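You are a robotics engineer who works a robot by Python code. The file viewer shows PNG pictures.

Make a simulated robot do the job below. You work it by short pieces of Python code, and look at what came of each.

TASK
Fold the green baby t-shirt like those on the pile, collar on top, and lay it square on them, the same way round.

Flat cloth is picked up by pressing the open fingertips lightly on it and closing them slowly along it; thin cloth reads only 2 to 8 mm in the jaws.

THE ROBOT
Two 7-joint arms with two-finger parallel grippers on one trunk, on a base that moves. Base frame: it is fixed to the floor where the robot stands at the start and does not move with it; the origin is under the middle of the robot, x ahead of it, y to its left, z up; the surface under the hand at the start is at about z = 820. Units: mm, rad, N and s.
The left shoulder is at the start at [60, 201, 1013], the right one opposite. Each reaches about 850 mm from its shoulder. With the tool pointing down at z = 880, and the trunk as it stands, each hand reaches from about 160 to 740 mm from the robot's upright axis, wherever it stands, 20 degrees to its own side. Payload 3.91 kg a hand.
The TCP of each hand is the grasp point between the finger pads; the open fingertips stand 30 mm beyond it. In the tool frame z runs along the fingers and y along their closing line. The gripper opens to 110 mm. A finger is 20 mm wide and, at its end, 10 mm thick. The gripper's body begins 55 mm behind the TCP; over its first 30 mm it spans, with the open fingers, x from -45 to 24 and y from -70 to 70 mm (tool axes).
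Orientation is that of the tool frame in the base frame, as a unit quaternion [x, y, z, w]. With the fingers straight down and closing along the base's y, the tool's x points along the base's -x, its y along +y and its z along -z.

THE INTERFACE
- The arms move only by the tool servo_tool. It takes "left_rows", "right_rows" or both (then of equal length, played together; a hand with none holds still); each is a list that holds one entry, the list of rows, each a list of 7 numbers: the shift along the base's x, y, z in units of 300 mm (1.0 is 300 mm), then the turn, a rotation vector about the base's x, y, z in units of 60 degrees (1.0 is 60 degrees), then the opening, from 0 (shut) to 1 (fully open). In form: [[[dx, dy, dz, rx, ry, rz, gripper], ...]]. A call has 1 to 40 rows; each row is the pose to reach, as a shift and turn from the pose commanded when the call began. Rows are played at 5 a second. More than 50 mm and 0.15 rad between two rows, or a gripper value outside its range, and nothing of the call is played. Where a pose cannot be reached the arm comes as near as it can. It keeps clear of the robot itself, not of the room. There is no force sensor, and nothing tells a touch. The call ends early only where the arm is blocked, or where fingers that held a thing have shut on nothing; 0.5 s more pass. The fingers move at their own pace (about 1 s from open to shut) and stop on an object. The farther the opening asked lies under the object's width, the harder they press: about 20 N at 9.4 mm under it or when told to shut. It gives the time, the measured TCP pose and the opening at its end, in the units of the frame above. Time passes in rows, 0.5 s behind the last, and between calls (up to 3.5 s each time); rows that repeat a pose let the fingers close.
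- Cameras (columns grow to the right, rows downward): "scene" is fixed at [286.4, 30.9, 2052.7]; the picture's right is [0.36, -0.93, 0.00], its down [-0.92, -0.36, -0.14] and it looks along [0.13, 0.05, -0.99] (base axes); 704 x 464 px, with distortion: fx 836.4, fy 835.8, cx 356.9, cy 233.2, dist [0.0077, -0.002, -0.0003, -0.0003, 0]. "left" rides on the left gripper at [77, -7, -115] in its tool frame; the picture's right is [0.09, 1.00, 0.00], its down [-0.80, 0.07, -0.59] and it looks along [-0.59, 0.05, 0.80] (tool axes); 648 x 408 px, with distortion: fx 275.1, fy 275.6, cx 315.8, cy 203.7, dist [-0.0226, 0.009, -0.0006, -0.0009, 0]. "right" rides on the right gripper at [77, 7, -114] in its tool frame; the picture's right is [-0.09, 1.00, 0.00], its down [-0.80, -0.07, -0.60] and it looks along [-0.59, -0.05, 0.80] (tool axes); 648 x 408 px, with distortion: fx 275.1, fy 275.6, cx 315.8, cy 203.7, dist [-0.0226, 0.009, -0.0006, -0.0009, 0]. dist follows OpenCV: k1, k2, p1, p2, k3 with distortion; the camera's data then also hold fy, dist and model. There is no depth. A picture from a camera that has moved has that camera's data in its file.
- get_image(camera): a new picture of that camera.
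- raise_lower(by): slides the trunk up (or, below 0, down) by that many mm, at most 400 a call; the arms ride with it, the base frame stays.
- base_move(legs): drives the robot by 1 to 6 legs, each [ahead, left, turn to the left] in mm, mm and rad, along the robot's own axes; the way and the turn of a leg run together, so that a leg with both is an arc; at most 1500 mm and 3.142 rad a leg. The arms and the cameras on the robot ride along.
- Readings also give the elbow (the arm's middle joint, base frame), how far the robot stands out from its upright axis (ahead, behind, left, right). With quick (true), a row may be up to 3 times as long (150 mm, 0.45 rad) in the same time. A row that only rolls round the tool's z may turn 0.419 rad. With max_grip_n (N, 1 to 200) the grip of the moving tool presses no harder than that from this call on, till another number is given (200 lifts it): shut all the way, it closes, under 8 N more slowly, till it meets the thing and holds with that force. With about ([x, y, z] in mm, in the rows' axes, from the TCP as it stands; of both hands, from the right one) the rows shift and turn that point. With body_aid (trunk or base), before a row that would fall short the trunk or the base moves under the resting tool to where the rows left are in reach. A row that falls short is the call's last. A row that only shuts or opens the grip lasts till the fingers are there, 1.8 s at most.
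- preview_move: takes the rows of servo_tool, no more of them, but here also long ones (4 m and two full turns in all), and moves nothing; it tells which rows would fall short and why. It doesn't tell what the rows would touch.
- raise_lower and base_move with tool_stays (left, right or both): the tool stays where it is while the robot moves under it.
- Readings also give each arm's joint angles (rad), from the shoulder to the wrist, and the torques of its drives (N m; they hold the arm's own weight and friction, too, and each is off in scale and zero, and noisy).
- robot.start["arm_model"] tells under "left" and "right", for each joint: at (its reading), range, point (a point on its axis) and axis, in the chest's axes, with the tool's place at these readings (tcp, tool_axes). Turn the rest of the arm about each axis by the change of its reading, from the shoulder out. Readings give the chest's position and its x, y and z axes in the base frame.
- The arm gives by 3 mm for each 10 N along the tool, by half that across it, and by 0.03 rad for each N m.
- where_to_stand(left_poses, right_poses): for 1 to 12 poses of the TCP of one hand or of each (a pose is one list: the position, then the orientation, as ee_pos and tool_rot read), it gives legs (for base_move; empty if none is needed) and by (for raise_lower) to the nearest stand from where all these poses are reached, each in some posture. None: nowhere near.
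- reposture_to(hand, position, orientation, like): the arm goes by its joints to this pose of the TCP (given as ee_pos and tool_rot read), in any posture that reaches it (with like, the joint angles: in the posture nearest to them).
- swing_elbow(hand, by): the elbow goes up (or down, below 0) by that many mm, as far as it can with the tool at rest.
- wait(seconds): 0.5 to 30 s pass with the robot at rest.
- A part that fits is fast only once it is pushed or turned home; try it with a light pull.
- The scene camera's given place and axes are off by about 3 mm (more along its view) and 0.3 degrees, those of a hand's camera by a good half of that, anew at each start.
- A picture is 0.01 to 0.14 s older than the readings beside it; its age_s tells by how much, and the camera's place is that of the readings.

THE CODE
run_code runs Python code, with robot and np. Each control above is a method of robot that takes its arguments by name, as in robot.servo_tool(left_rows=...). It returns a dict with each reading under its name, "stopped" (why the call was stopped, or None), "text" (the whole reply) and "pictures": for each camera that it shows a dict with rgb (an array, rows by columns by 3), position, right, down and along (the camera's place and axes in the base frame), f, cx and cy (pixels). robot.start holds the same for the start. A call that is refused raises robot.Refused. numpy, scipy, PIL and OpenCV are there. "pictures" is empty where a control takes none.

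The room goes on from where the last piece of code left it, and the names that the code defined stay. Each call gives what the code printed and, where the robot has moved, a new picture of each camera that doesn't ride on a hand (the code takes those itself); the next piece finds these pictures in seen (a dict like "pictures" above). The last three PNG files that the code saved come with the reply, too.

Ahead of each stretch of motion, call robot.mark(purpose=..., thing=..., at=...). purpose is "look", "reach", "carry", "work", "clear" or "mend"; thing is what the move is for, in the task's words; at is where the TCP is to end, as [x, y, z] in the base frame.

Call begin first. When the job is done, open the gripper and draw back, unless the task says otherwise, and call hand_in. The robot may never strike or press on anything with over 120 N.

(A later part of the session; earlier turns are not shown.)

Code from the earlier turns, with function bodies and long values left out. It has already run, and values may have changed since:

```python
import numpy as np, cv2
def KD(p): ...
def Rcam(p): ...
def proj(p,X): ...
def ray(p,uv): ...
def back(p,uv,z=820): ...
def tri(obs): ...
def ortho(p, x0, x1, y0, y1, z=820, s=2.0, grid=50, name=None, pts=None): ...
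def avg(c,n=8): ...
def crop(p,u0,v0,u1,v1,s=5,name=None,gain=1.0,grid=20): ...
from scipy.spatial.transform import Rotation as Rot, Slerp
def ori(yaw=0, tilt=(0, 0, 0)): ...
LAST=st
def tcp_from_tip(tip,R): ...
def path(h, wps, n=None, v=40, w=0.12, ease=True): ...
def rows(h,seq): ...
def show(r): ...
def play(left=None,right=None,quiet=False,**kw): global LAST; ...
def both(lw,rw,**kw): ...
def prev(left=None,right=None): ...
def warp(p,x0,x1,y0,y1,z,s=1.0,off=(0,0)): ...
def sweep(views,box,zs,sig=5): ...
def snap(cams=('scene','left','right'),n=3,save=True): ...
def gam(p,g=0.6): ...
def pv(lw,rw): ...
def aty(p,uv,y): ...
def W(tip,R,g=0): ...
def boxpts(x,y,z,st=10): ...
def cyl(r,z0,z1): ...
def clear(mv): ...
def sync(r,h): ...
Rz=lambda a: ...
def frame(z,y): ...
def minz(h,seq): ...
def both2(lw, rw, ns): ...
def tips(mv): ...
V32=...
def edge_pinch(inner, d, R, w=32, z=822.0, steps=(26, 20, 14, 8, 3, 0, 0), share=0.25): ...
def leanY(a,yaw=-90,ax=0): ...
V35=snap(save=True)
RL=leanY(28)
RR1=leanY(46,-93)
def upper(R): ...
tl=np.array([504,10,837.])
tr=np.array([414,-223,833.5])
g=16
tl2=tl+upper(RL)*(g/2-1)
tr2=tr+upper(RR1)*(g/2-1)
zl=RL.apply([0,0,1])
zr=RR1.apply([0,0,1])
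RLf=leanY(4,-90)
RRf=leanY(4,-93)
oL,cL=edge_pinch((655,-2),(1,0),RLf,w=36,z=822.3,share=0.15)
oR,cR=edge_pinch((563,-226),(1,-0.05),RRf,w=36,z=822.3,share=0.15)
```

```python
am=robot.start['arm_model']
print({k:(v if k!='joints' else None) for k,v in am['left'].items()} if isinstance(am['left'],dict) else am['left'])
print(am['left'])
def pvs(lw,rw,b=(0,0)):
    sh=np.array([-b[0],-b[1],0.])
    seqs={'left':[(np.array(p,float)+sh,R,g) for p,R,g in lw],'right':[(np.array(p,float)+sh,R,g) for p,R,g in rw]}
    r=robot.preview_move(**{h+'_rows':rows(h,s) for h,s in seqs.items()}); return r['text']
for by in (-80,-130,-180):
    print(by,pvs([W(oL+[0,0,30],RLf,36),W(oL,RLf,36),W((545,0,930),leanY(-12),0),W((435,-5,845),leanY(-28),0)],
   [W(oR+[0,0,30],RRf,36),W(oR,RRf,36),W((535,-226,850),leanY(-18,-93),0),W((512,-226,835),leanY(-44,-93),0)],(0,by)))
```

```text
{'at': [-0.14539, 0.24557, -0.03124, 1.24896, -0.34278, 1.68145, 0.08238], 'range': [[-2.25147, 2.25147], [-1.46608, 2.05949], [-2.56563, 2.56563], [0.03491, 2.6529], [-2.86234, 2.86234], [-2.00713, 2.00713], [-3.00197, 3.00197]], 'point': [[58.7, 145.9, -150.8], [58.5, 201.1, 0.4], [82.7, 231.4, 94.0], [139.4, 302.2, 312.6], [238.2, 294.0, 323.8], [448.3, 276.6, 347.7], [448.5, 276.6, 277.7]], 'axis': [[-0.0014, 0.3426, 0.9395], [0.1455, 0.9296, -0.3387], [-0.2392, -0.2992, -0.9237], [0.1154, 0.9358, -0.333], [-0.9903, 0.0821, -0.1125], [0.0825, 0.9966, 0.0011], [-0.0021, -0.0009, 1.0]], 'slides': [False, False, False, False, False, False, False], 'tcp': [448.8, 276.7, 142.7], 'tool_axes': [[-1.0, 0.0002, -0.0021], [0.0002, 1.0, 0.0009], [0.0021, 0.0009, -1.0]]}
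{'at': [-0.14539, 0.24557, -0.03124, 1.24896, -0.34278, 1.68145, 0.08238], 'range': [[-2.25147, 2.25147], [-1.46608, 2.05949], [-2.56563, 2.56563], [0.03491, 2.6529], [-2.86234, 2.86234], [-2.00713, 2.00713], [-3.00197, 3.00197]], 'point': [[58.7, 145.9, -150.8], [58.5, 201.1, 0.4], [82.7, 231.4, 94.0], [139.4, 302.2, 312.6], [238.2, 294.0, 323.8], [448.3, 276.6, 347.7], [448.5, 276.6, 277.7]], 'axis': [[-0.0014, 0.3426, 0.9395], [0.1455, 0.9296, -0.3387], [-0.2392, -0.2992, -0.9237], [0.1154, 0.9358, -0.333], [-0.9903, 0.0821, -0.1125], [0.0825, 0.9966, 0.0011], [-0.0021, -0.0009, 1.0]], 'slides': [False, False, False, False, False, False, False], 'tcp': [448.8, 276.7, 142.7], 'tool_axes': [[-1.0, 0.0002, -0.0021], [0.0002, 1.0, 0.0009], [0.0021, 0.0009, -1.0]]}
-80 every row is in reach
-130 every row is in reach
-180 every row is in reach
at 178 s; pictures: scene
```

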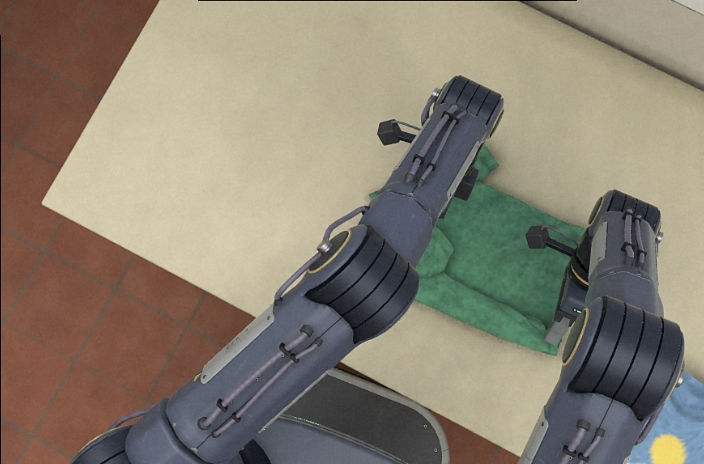

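```python
def hf(far_hand,yawF,yawN,out=0):
    F=[((535,68,850),-4),((535,68,821),-4),((533,30,915),0),((531,-70,960),15),((528,-170,920),30),((525,-215,850),40)]
    N=[((410,62,850),-4),((410,62,821),-4),((408,25,915),0),((405,-70,960),15),((402,-170,920),30),((400,-215,850),40)]
    f=[W(p,ori(yawF,(a,out*(i>1),0)),0) for i,(p,a) in enumerate(F)]; n=[W(p,ori(yawN,(a,-out*(i>1),0)),0) for i,(p,a) in enumerate(N)]
    return (f,n) if far_hand=='left' else (n,f)
for by in (0,-100,-180):
  for fh,yF,yN in (('left',-178,0),('right',-178,0)):
    lw,rw=hf(fh,yF,yN)
    lw=[W((480,80,900),ori(yF if fh=='left' else yN)*Rot.identity(),0)]+lw; rw=[W((470,-150+by,900),ori(yN if fh=='left' else yF),0)]+rw
    print(by,fh,pvs(lw,rw,(0,by)),'\n')
```

```text
0 left left hand would fall short: row 6, 7 (row 6: joint 4 at its end (1 is at the shoulder); short by 27.0 mm and 0.07 rad; no clear posture reaches the last pose from here; it does with the base 141.0 mm ahead and -141.0 to the left; with body_aid the robot looks for a place from which the rows are in reach) 

0 right left hand would fall short: row 4, 7 (row 4: the arm would meet the other arm; short by 79.0 mm and 0.052 rad; no clear posture reaches the last pose from here; it does with the base 0.0 mm ahead and -100.0 to the left; it does with the tool turned by [-0.524, 0.0, 0.0] rad about the base axes; with body_aid the robot looks for a place from which the rows are in reach)
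right hand would fall short: row 2, 3, 4 (row 2: the arm would meet the other arm; short by 85.0 mm and 0.035 rad; another posture of the arm reaches the last pose; with body_aid the robot looks for a place from which the rows are in reach) 

-100 left left hand would fall short: row 7 (row 7: joint 4 at its end (1 is at the shoulder); short by 21.0 mm and 0.035 rad; no clear posture reaches the last pose from here; it does with the base 0.0 mm ahead and -100.0 to the left and the trunk moved by -150.0; with body_aid the robot looks for a place from which the rows are in reach) 

-100 right left hand would fall short: row 4, 7 (row 4: the arm would meet the other arm; short by 78.0 mm and 0.052 rad; another posture of the arm reaches the last pose; with body_aid the robot looks for a place from which the rows are in reach)
right hand would fall short: row 2, 3, 4, 5, 7 (row 2: joint 7 at its end (1 is at the shoulder); short by 109.0 mm and 0.017 rad; another posture of the arm reaches the last pose; with body_aid the robot looks for a place from which the rows are in reach) 

-180 left every row is in reach 

-180 right left hand would fall short: row 5 (row 5: the arm would meet the other arm; short by 90.0 mm and 0.227 rad; another posture of the arm reaches the last pose; with body_aid the robot looks for a place from which the rows are in reach)
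right hand would fall short: row 2, 3, 4, 5 (row 2: joint 7 at its end (1 is at the shoulder); short by 180.0 mm and 0.035 rad; another posture of the arm reaches the last pose; with body_aid the robot looks for a place from which the rows are in reach)
at 178 s; pictures: scene
```

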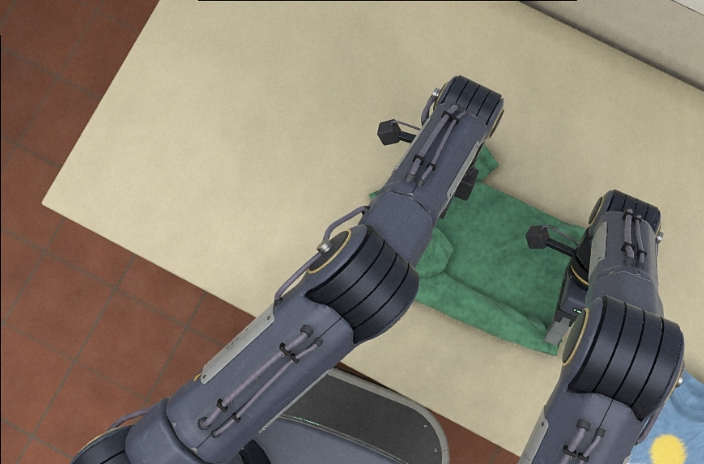

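```python
for by in (-200,-230,-260):
    lw,rw=hf('left',-178,0)
    lw=[W((480,80+by/2,900),ori(-178),0)]+lw; rw=[W((470,-150+by,900),ori(0),0)]+rw
    print(by,'half',pvs(lw,rw,(0,by)))
    print(by,'far',pvs([W(oL+[0,0,30],RLf,36),W(oL,RLf,36),W((545,0,930),leanY(-12),0),W((435,-5,845),leanY(-28),0)],
   [W(oR+[0,0,30],RRf,36),W(oR,RRf,36),W((535,-226,850),leanY(-18,-93),0),W((512,-226,835),leanY(-44,-93),0)],(0,by)))
    lw=[W((525,-225,900),ori(-178),0),W((525,-225,822),ori(-178),0),W((520,-180,1020),ori(-178),0),W((400,-300,1050),ori(-135),0),W((300,-365,1030),ori(-96),0),W((370,-372,960),ori(-96,(0,20,0)),0),W((415,-378,885),ori(-96,(0,40,0)),0)]
    rw=[W((405,-225,900),ori(0),0),W((405,-225,822),ori(0),0),W((400,-180,1020),ori(0),0),W((315,-385,1050),ori(43),0),W((283,-484,1030),ori(82),0),W((353,-491,960),ori(82,(0,20,0)),0),W((398,-497,885),ori(82,(0,40,0)),0)]
    print(by,'pile',pvs(lw,rw,(0,by)),'\n')
```

```text
-200 half every row is in reach
-200 far every row is in reach
-200 pile every row is in reach 

-230 half every row is in reach
-230 far every row is in reach
-230 pile every row is in reach 

-260 half every row is in reach
-260 far every row is in reach
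-260 pile every row is in reach
at 178 s; pictures: scene
```

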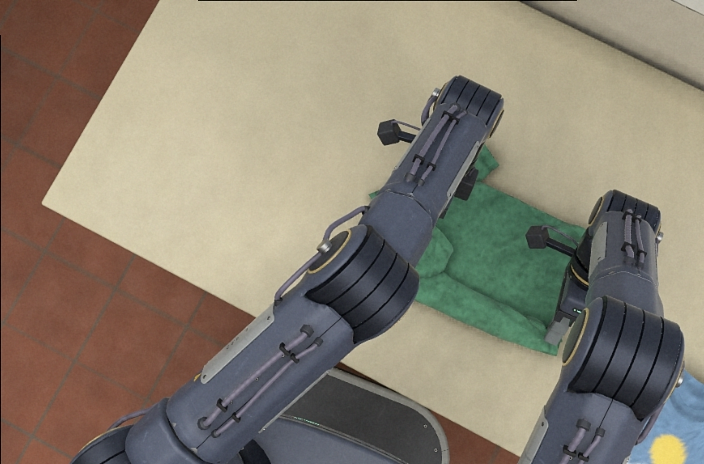

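```python
def pvb(lw,rw,c,th):
    Q=Rot.from_euler('z',-th); c=np.r_[c,0.]
    seqs={'left':[(Q.apply(np.array(p,float)-c),Q*R,g) for p,R,g in lw],'right':[(Q.apply(np.array(p,float)-c),Q*R,g) for p,R,g in rw]}
    r=robot.preview_move(**{h+'_rows':rows(h,s) for h,s in seqs.items()}); return r['text']
cB=(-20,-220); thB=-0.11
lw,rw=hf('left',-178,0)
lw=[W((480,-20,900),ori(-178),0)]+lw; rw=[W((470,-350,900),ori(0),0)]+rw
print('half',pvb(lw,rw,cB,thB))
print('far',pvb([W(oL+[0,0,30],RLf,36),W(oL,RLf,36),W((545,0,930),leanY(-12),0),W((435,-5,845),leanY(-28),0)],
   [W(oR+[0,0,30],RRf,36),W(oR,RRf,36),W((535,-226,850),leanY(-18,-93),0),W((512,-226,835),leanY(-44,-93),0)],cB,thB))
robot.mark(purpose='work',thing='near side of the green t-shirt',at=list(map(float,tcp_from_tip(tl,RL))))
mv=both2([W(tl,RL,0),W(tl2,RL,g),W(tl2,RL,g)],[W(tr,RR1,0),W(tr2,RR1,g),W(tr2,RR1,g)],[3,3,2])
pr=prev(**mv)
if 'every row' in pr['text']:
    play(**mv)
    robot.mark(purpose='clear',thing='near side of the green t-shirt',at=list(map(float,tcp_from_tip((625,0,875),RLf))))
    mv=both2([W(tl2-zl*32,RL,g),W((570,4,885),leanY(16),28),W((625,0,875),RLf,36)],[W(tr2-zr*32,RR1,g),W((505,-225,878),leanY(24,-93),28),W((575,-227,868),RRf,36)],[4,3,4])
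    pr=prev(**mv)
    if 'every row' in pr['text']: play(**mv)
V36=snap()
ortho(V36['scene'],230,760,-380,220,z=825,s=1.8,name='o.png')
```

```text
half every row is in reach
far every row is in reach
every row is in reach
left [511.9, 9.6, 866.7] err [-0.  -0.4 -0.1] rot err 0.003 w 15.5 elbow [349.0, 50.0, 1223.0]
   q [-0.539, 1.475, -0.656, 0.915, 0.476, 1.461, -1.442] tq [-5.87, -28.91, -0.36, -4.35, -0.15, 0.58, -0.07]
right [430.8, -223.0, 859.2] err [ 0.1 -0.4 -0.2] rot err 0.003 w 15.5 elbow [379.0, -200.0, 1244.0]
   q [-0.124, 1.258, -0.45, 1.223, 0.038, 1.487, 1.552] tq [-7.02, -17.84, -0.33, -2.55, -0.05, 0.78, -0.01]
t 179.6 stopped None chest [3.3, -0.7, 1133.1]
every row is in reach
left [627.2, -0.6, 904.7] err [ 0.1 -0.6 -0.2] rot err 0.003 w 35.9 elbow [351.0, 53.0, 1220.0]
   q [-0.527, 1.482, -0.759, 0.677, 0.478, 1.285, -1.396] tq [-6.45, -30.85, -0.34, -5.14, -0.19, -0.08, -0.19]
right [577.5, -226.8, 898.2] err [0.4 0.2 0.3] rot err 0.006 w 35.9 elbow [351.0, -205.0, 1305.0]
   q [-0.188, 1.07, -0.461, 1.23, 0.058, 0.946, 1.546] tq [-6.85, -18.09, -0.29, -4.29, -0.03, 0.05, -0.04]
t 182.4 stopped None chest [3.4, -0.7, 1133.3]
at 182 s; pictures: scene, left.png, right.png, o.png
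```

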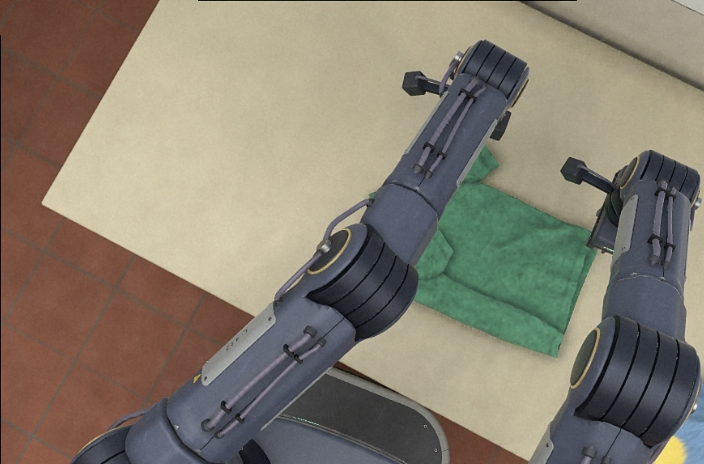

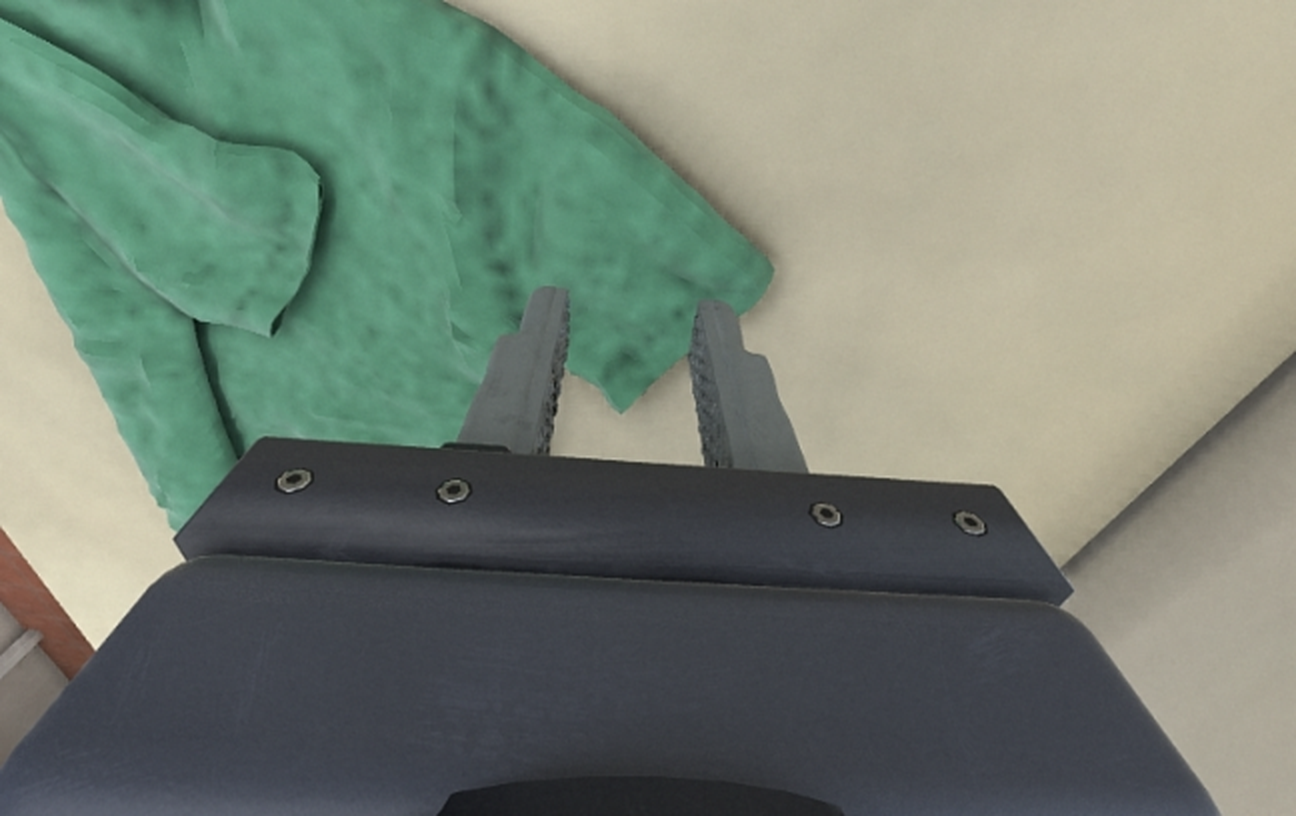

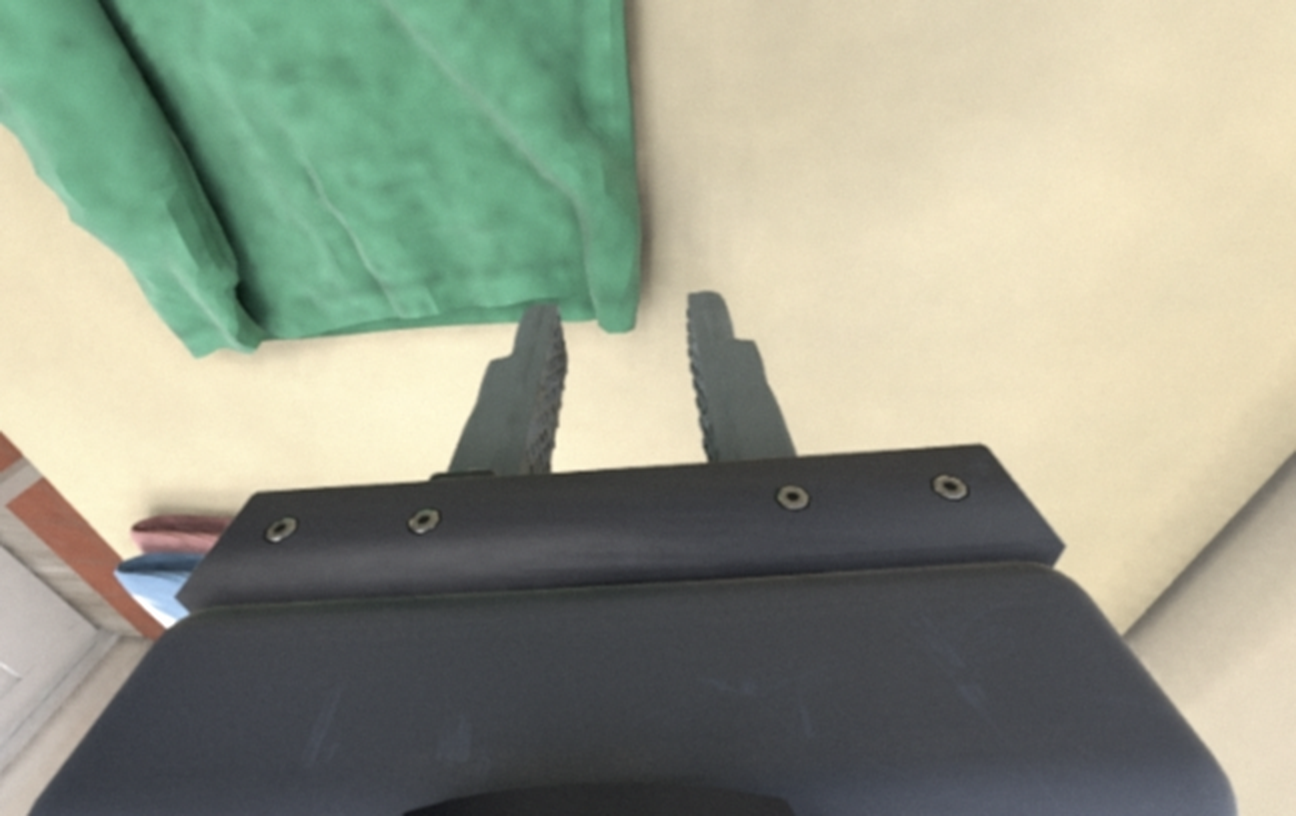

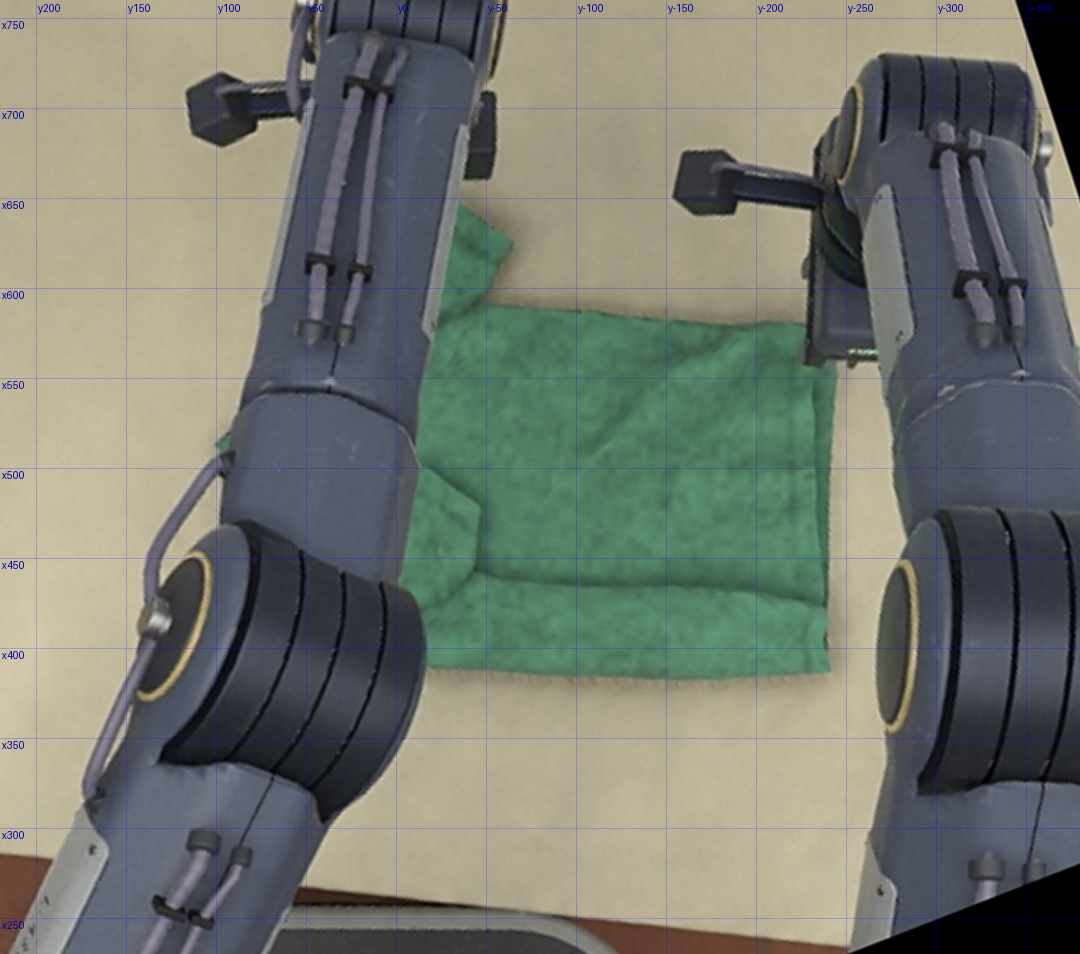

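```python
robot.mark(purpose='reach',thing='far sleeve and far side edge of the green t-shirt',at=list(map(float,tcp_from_tip(oL,RLf))))
r=robot.base_move(legs=[[-8,-220,-0.11]],tool_stays='both'); LAST=r
print(r['text'])
V37=snap()
ortho(V37['scene'],230,760,-380,220,z=825,s=1.8,name='o.png')
```

```text
time: 187.4
left_ee_pos: [627.7, 1.6, 904.8]
left_tool_rot: [0.708, 0.705, -0.025, -0.025]
left_gripper_width: 35.9
left_joint angles: [-0.162, 1.22, -0.796, 0.955, 0.426, 1.145, -1.817]
left_joint torques: [-6.43, -27.61, -0.68, -5.17, -0.28, 0.05, -0.15]
left_elbow: [373.0, -67.0, 1259.0]
right_ee_pos: [578.3, -224.6, 897.8]
right_tool_rot: [0.727, 0.686, -0.028, -0.025]
right_gripper_width: 35.9
right_joint angles: [-0.543, 1.44, -0.394, 0.733, 0.108, 1.213, 1.923]
right_joint torques: [-6.72, -20.84, -0.4, -5.16, -0.03, 0.03, -0.07]
right_elbow: [319.0, -309.0, 1234.0]
trunk travel left (down, up): [-577.0, 13.0]
robot x, y, heading: [-17.6, -215.1, -0.115]
stands out: [680.0, 290.0, 390.0, 300.0]
chest position: [-16.2, -216.3, 1132.6]
chest axes: [[0.9937, -0.1117, -0.003], [0.1117, 0.9937, -0.0009], [0.0031, 0.0006, 1.0]]
at 187 s; pictures: scene, left.png, right.png, o.png
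```

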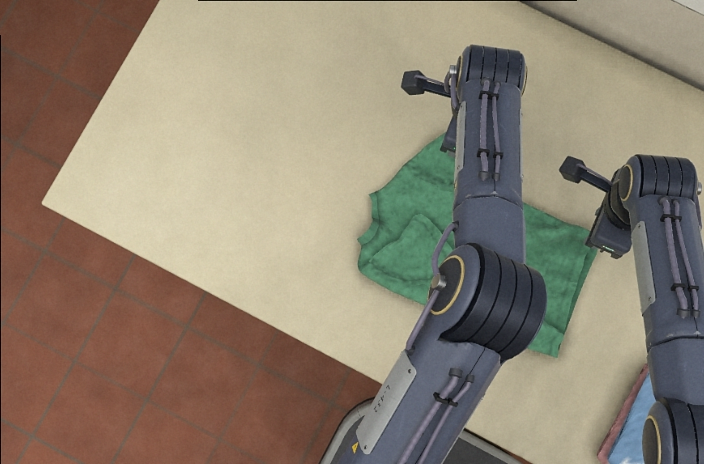

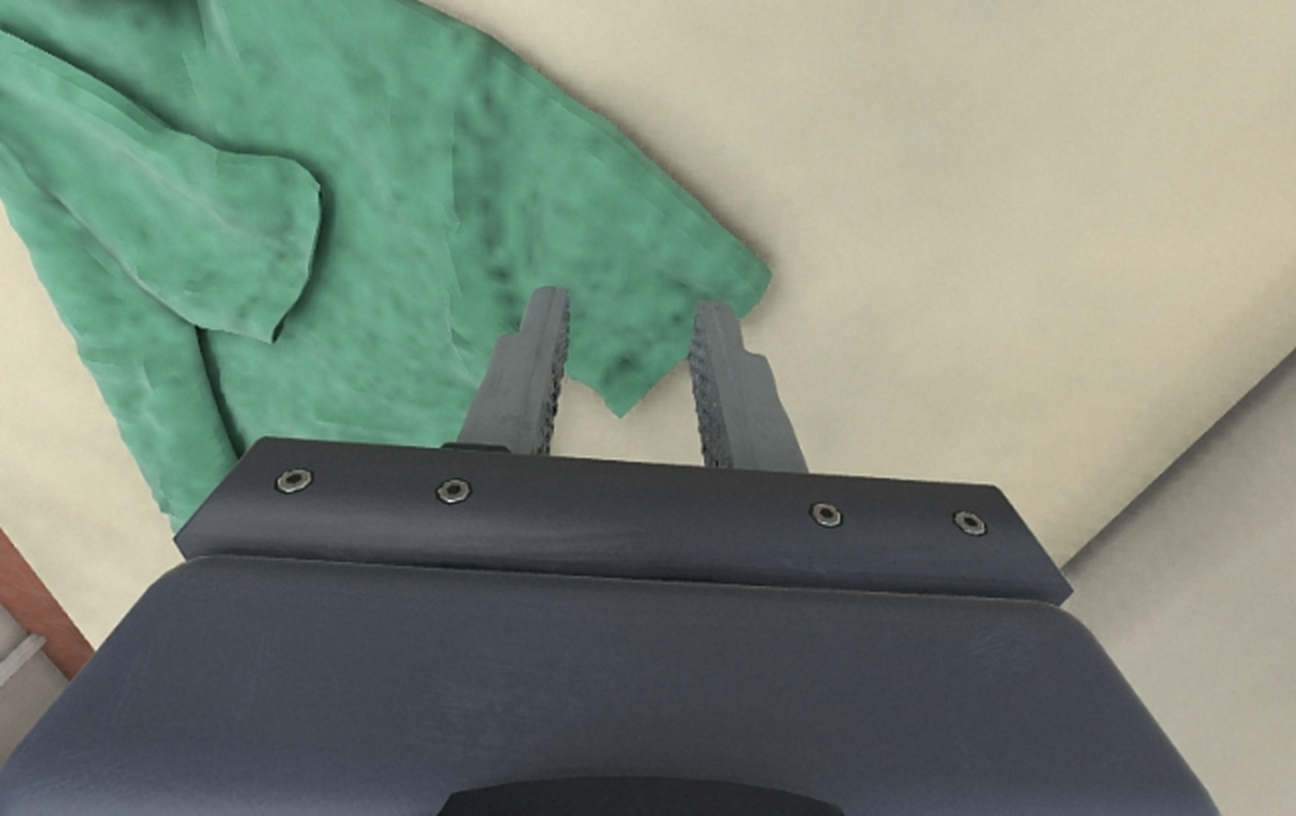

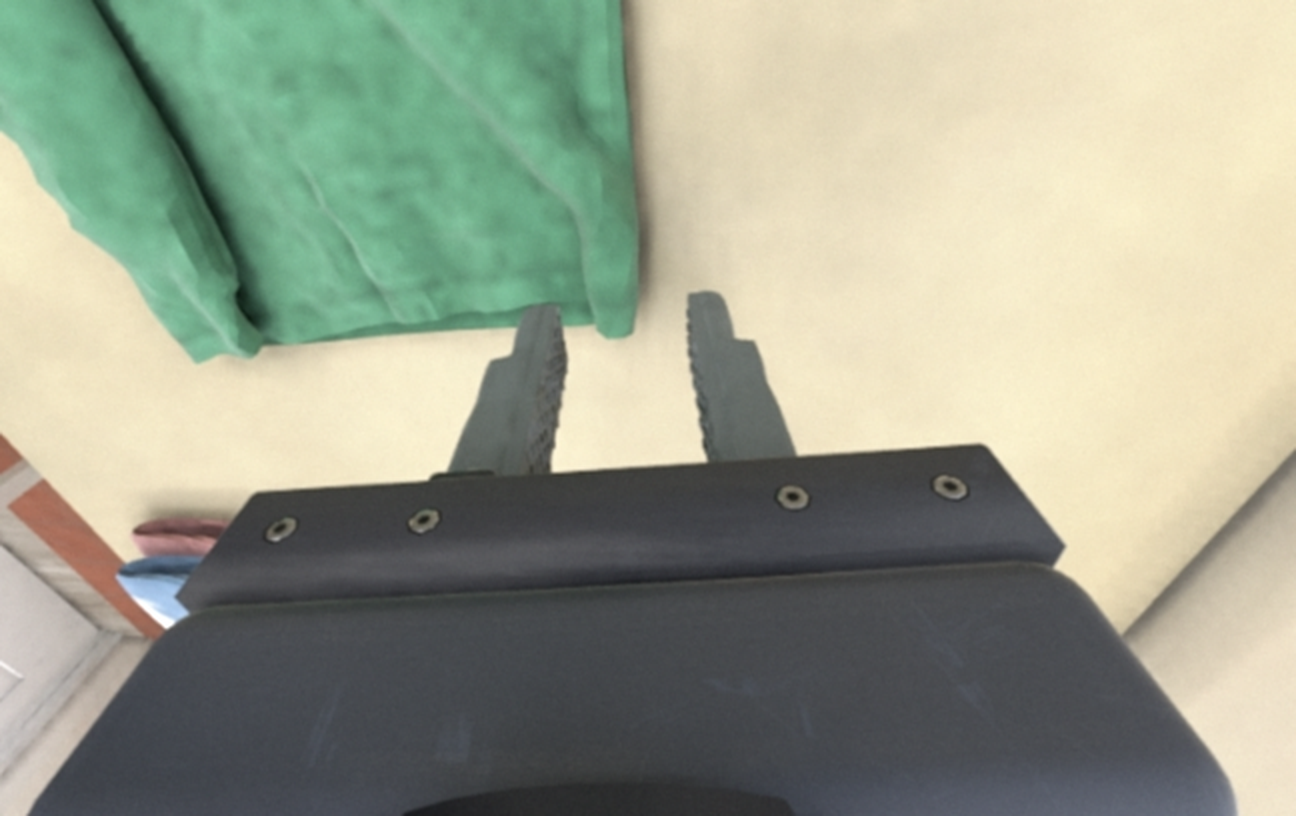

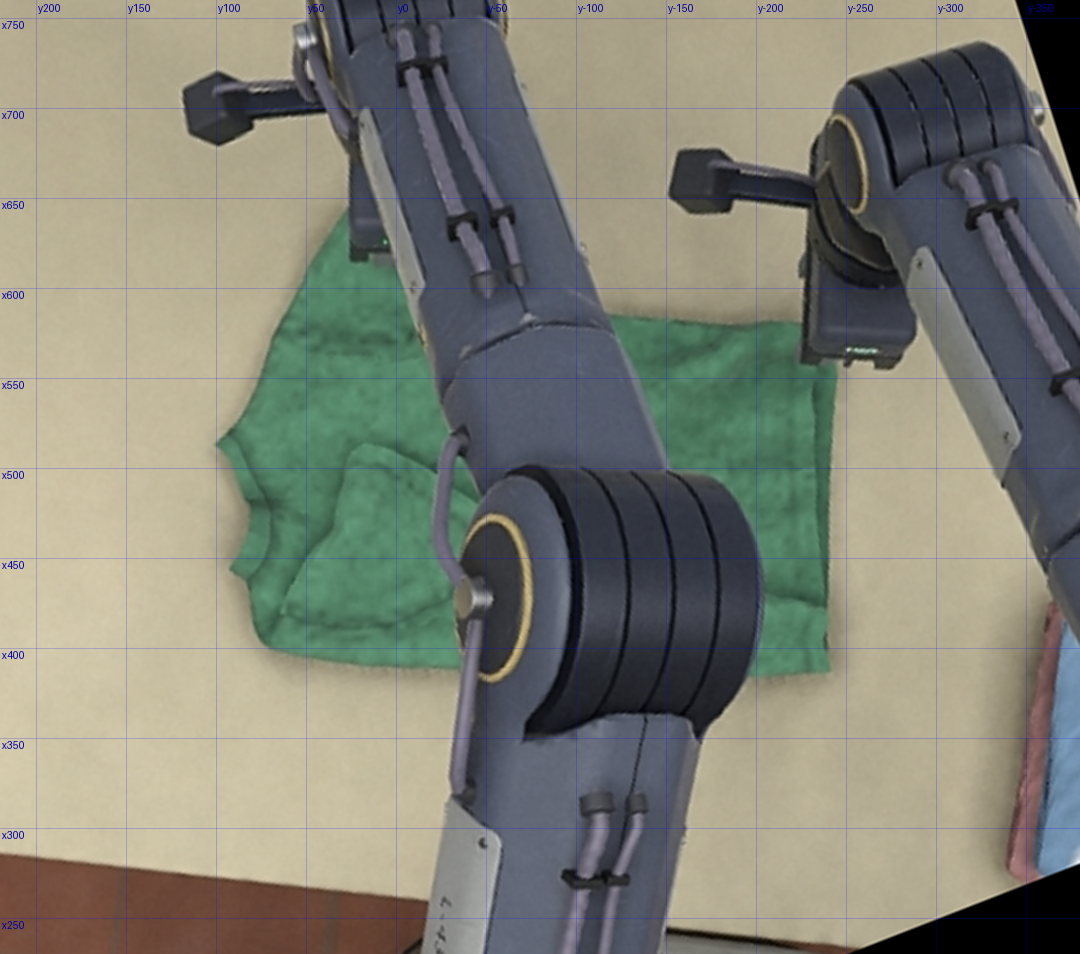

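```python
sync(LAST,'left'); sync(LAST,'right')
ortho(V37['left'],480,720,-100,90,z=824,s=4,grid=20,name='o1.png')
ortho(V37['right'],380,640,-280,-100,z=824,s=4,grid=20,name='o2.png')
```

```text
at 187 s; pictures: o1.png, o2.png
```

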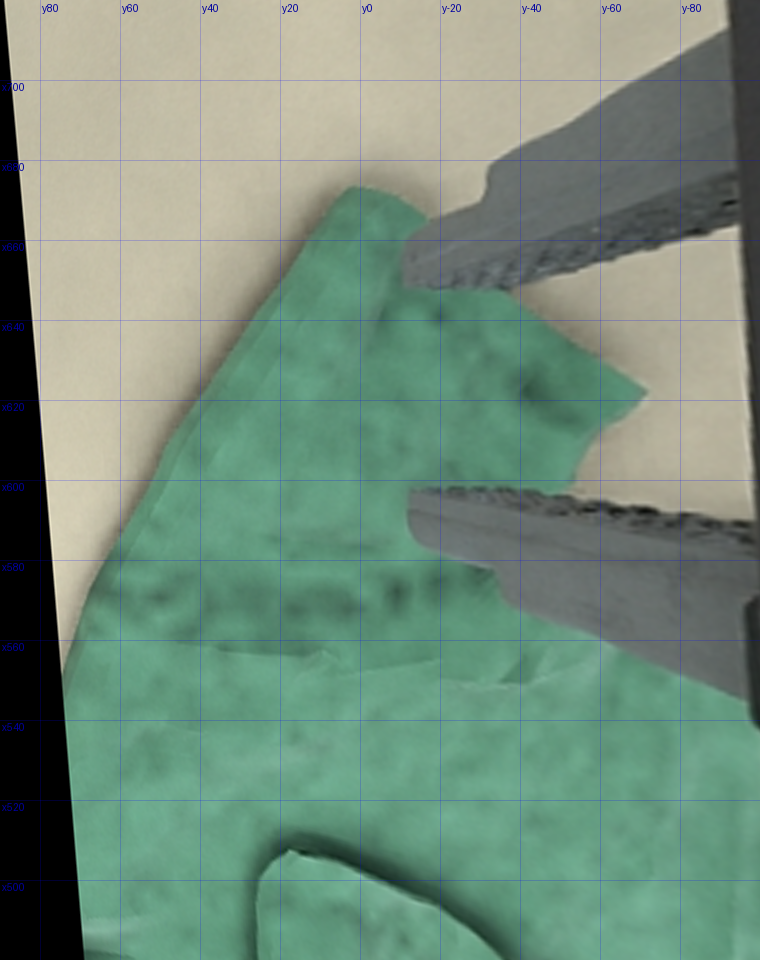

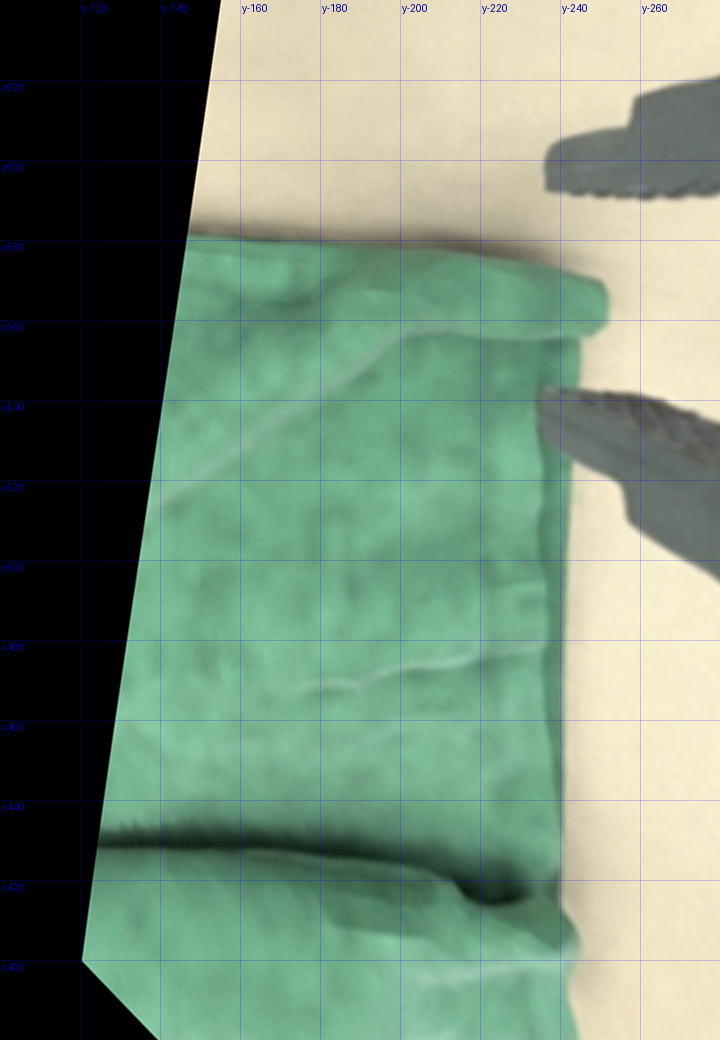

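```python
RLf=leanY(4,-90); RRf=leanY(4,-93)
oL,cL=edge_pinch((652,-2),(1,0),RLf,w=36,z=822.3,share=0.15)
oR,cR=edge_pinch((555,-224),(1,-0.05),RRf,w=36,z=822.3,share=0.15)
mv=both2([W(oL+[-4,0,26],RLf,36),W(oL,RLf,36)],[W(oR+[0,0,24],RRf,36),W(oR,RRf,36)],[3,3])
mv['left']+=cL; mv['right']+=cR
pr=prev(**mv)
if 'every row' in pr['text']:
    robot.mark(purpose='reach',thing='far cuff and far hem corner of the green t-shirt',at=list(map(float,cL[-1][0])))
    play(**mv)
    V38=snap()
print(cL[-1][0]+RLf.apply([0,0,30]),cR[-1][0]+RRf.apply([0,0,30]))
```

```text
every row is in reach
left [659.1, -3.6, 852.5] err [-0.4 -1.6  0.3] rot err 0.007 w 3.0 elbow [393.0, -54.0, 1193.0]
   q [-0.045, 1.396, -0.754, 0.677, 0.422, 1.196, -1.749] tq [-6.74, -28.76, -0.37, -5.19, -0.21, 0.12, -0.12]
right [561.7, -225.4, 852.6] err [-0.8 -1.1  0.4] rot err 0.002 w 3.3 elbow [320.0, -305.0, 1225.0]
   q [-0.545, 1.47, -0.389, 0.838, 0.112, 1.073, 1.916] tq [-6.81, -20.52, -0.25, -4.53, -0.05, -0.02, -0.08]
t 191.0 stopped None chest [-16.3, -216.3, 1132.6]
[657.4  -2.  822.3] [ 560.39326263 -224.26966313  822.3       ]
at 191 s; pictures: scene, left.png, right.png
```

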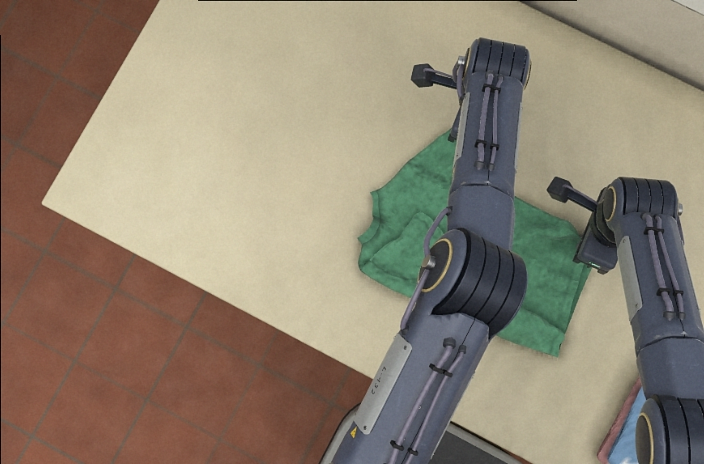

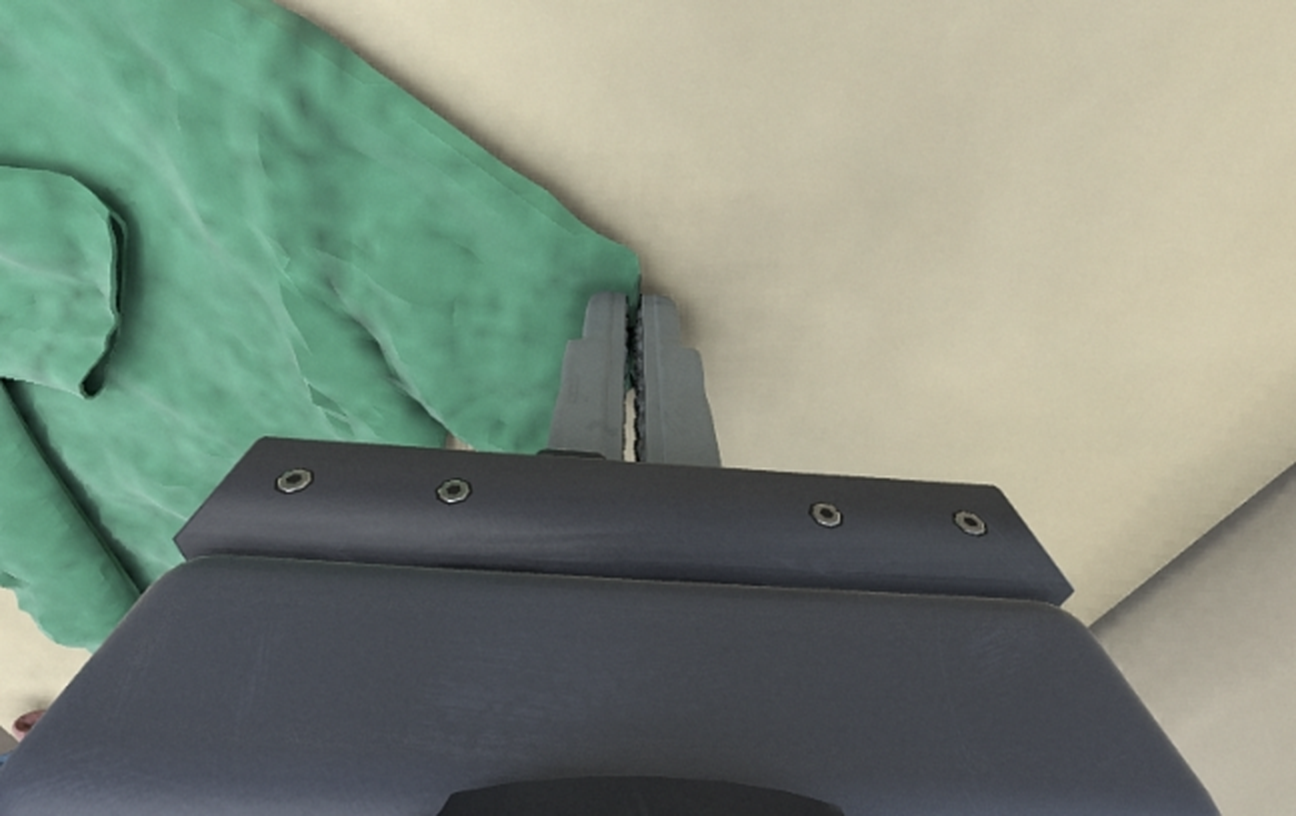

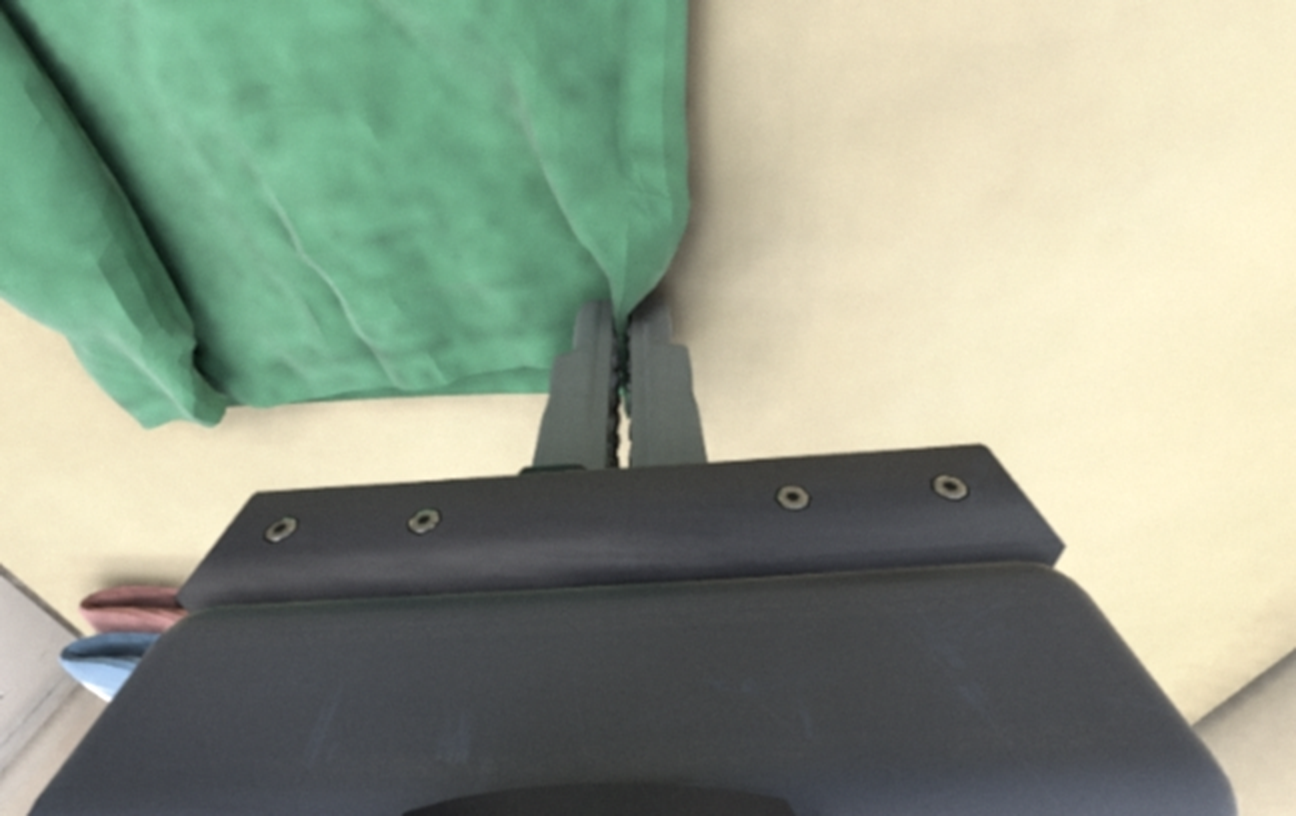

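```python
lw=[W((645,-2,856),leanY(0),0),W((603,-1,905),leanY(-8),0),W((545,1,924),leanY(-16),0),W((484,3,906),leanY(-23),0),W((446,4,869),leanY(-27),0),W((437,4,850),leanY(-28),0)]
rw=[W((557,-225,831),leanY(-2,-93),0),W((548,-224.5,842),leanY(-12,-93),0),W((536,-224,847),leanY(-22,-93),0),W((524,-223,844),leanY(-32,-93),0),W((516,-222.5,838),leanY(-38,-93),0),W((513,-222,835),leanY(-40,-93),0)]
mv=both2(lw,rw,[3,3,3,3,3,2])
print(tips(mv),clear(mv),minz('left',mv['left']),minz('right',mv['right']))
pr=prev(**mv)
if 'every row' in pr['text']:
    robot.mark(purpose='work',thing='far side of the green t-shirt',at=list(map(float,lw[-1][0])))
    play(**mv)
    V39=snap()
    ortho(V39['scene'],300,700,-300,140,z=828,s=2.4,name='o.png')
```

```text
[242, 241, 241, 240, 239, 238, 238, 238, 237, 237, 237, 237, 238, 238, 239, 239, 238] [73, 74, 74, 73, 73, 73, 73, 74, 74, 75, 75, 75, 75, 75, 76, 75, 75] 892 853
every row is in reach
left [421.5, 2.6, 877.6] err [-1.4 -1.4  1.1] rot err 0.003 w 3.0 elbow [292.0, 68.0, 1363.0]
   q [0.14, 0.71, -0.166, 2.281, 0.307, -0.442, -2.098] tq [-3.92, -16.7, 1.67, -1.12, -0.26, -0.6, -0.13]
right [492.4, -223.6, 858.7] err [-1.3 -1.6  0.7] rot err 0.004 w 3.3 elbow [207.0, -190.0, 1287.0]
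   q [-1.063, 1.398, -0.663, 1.772, 0.225, -0.222, 2.164] tq [-4.69, -15.67, -2.9, -1.67, 0.12, -0.79, 0.02]
t 194.8 stopped None chest [-17.5, -215.7, 1132.7]
at 195 s; pictures: scene, left.png, right.png, o.png
```

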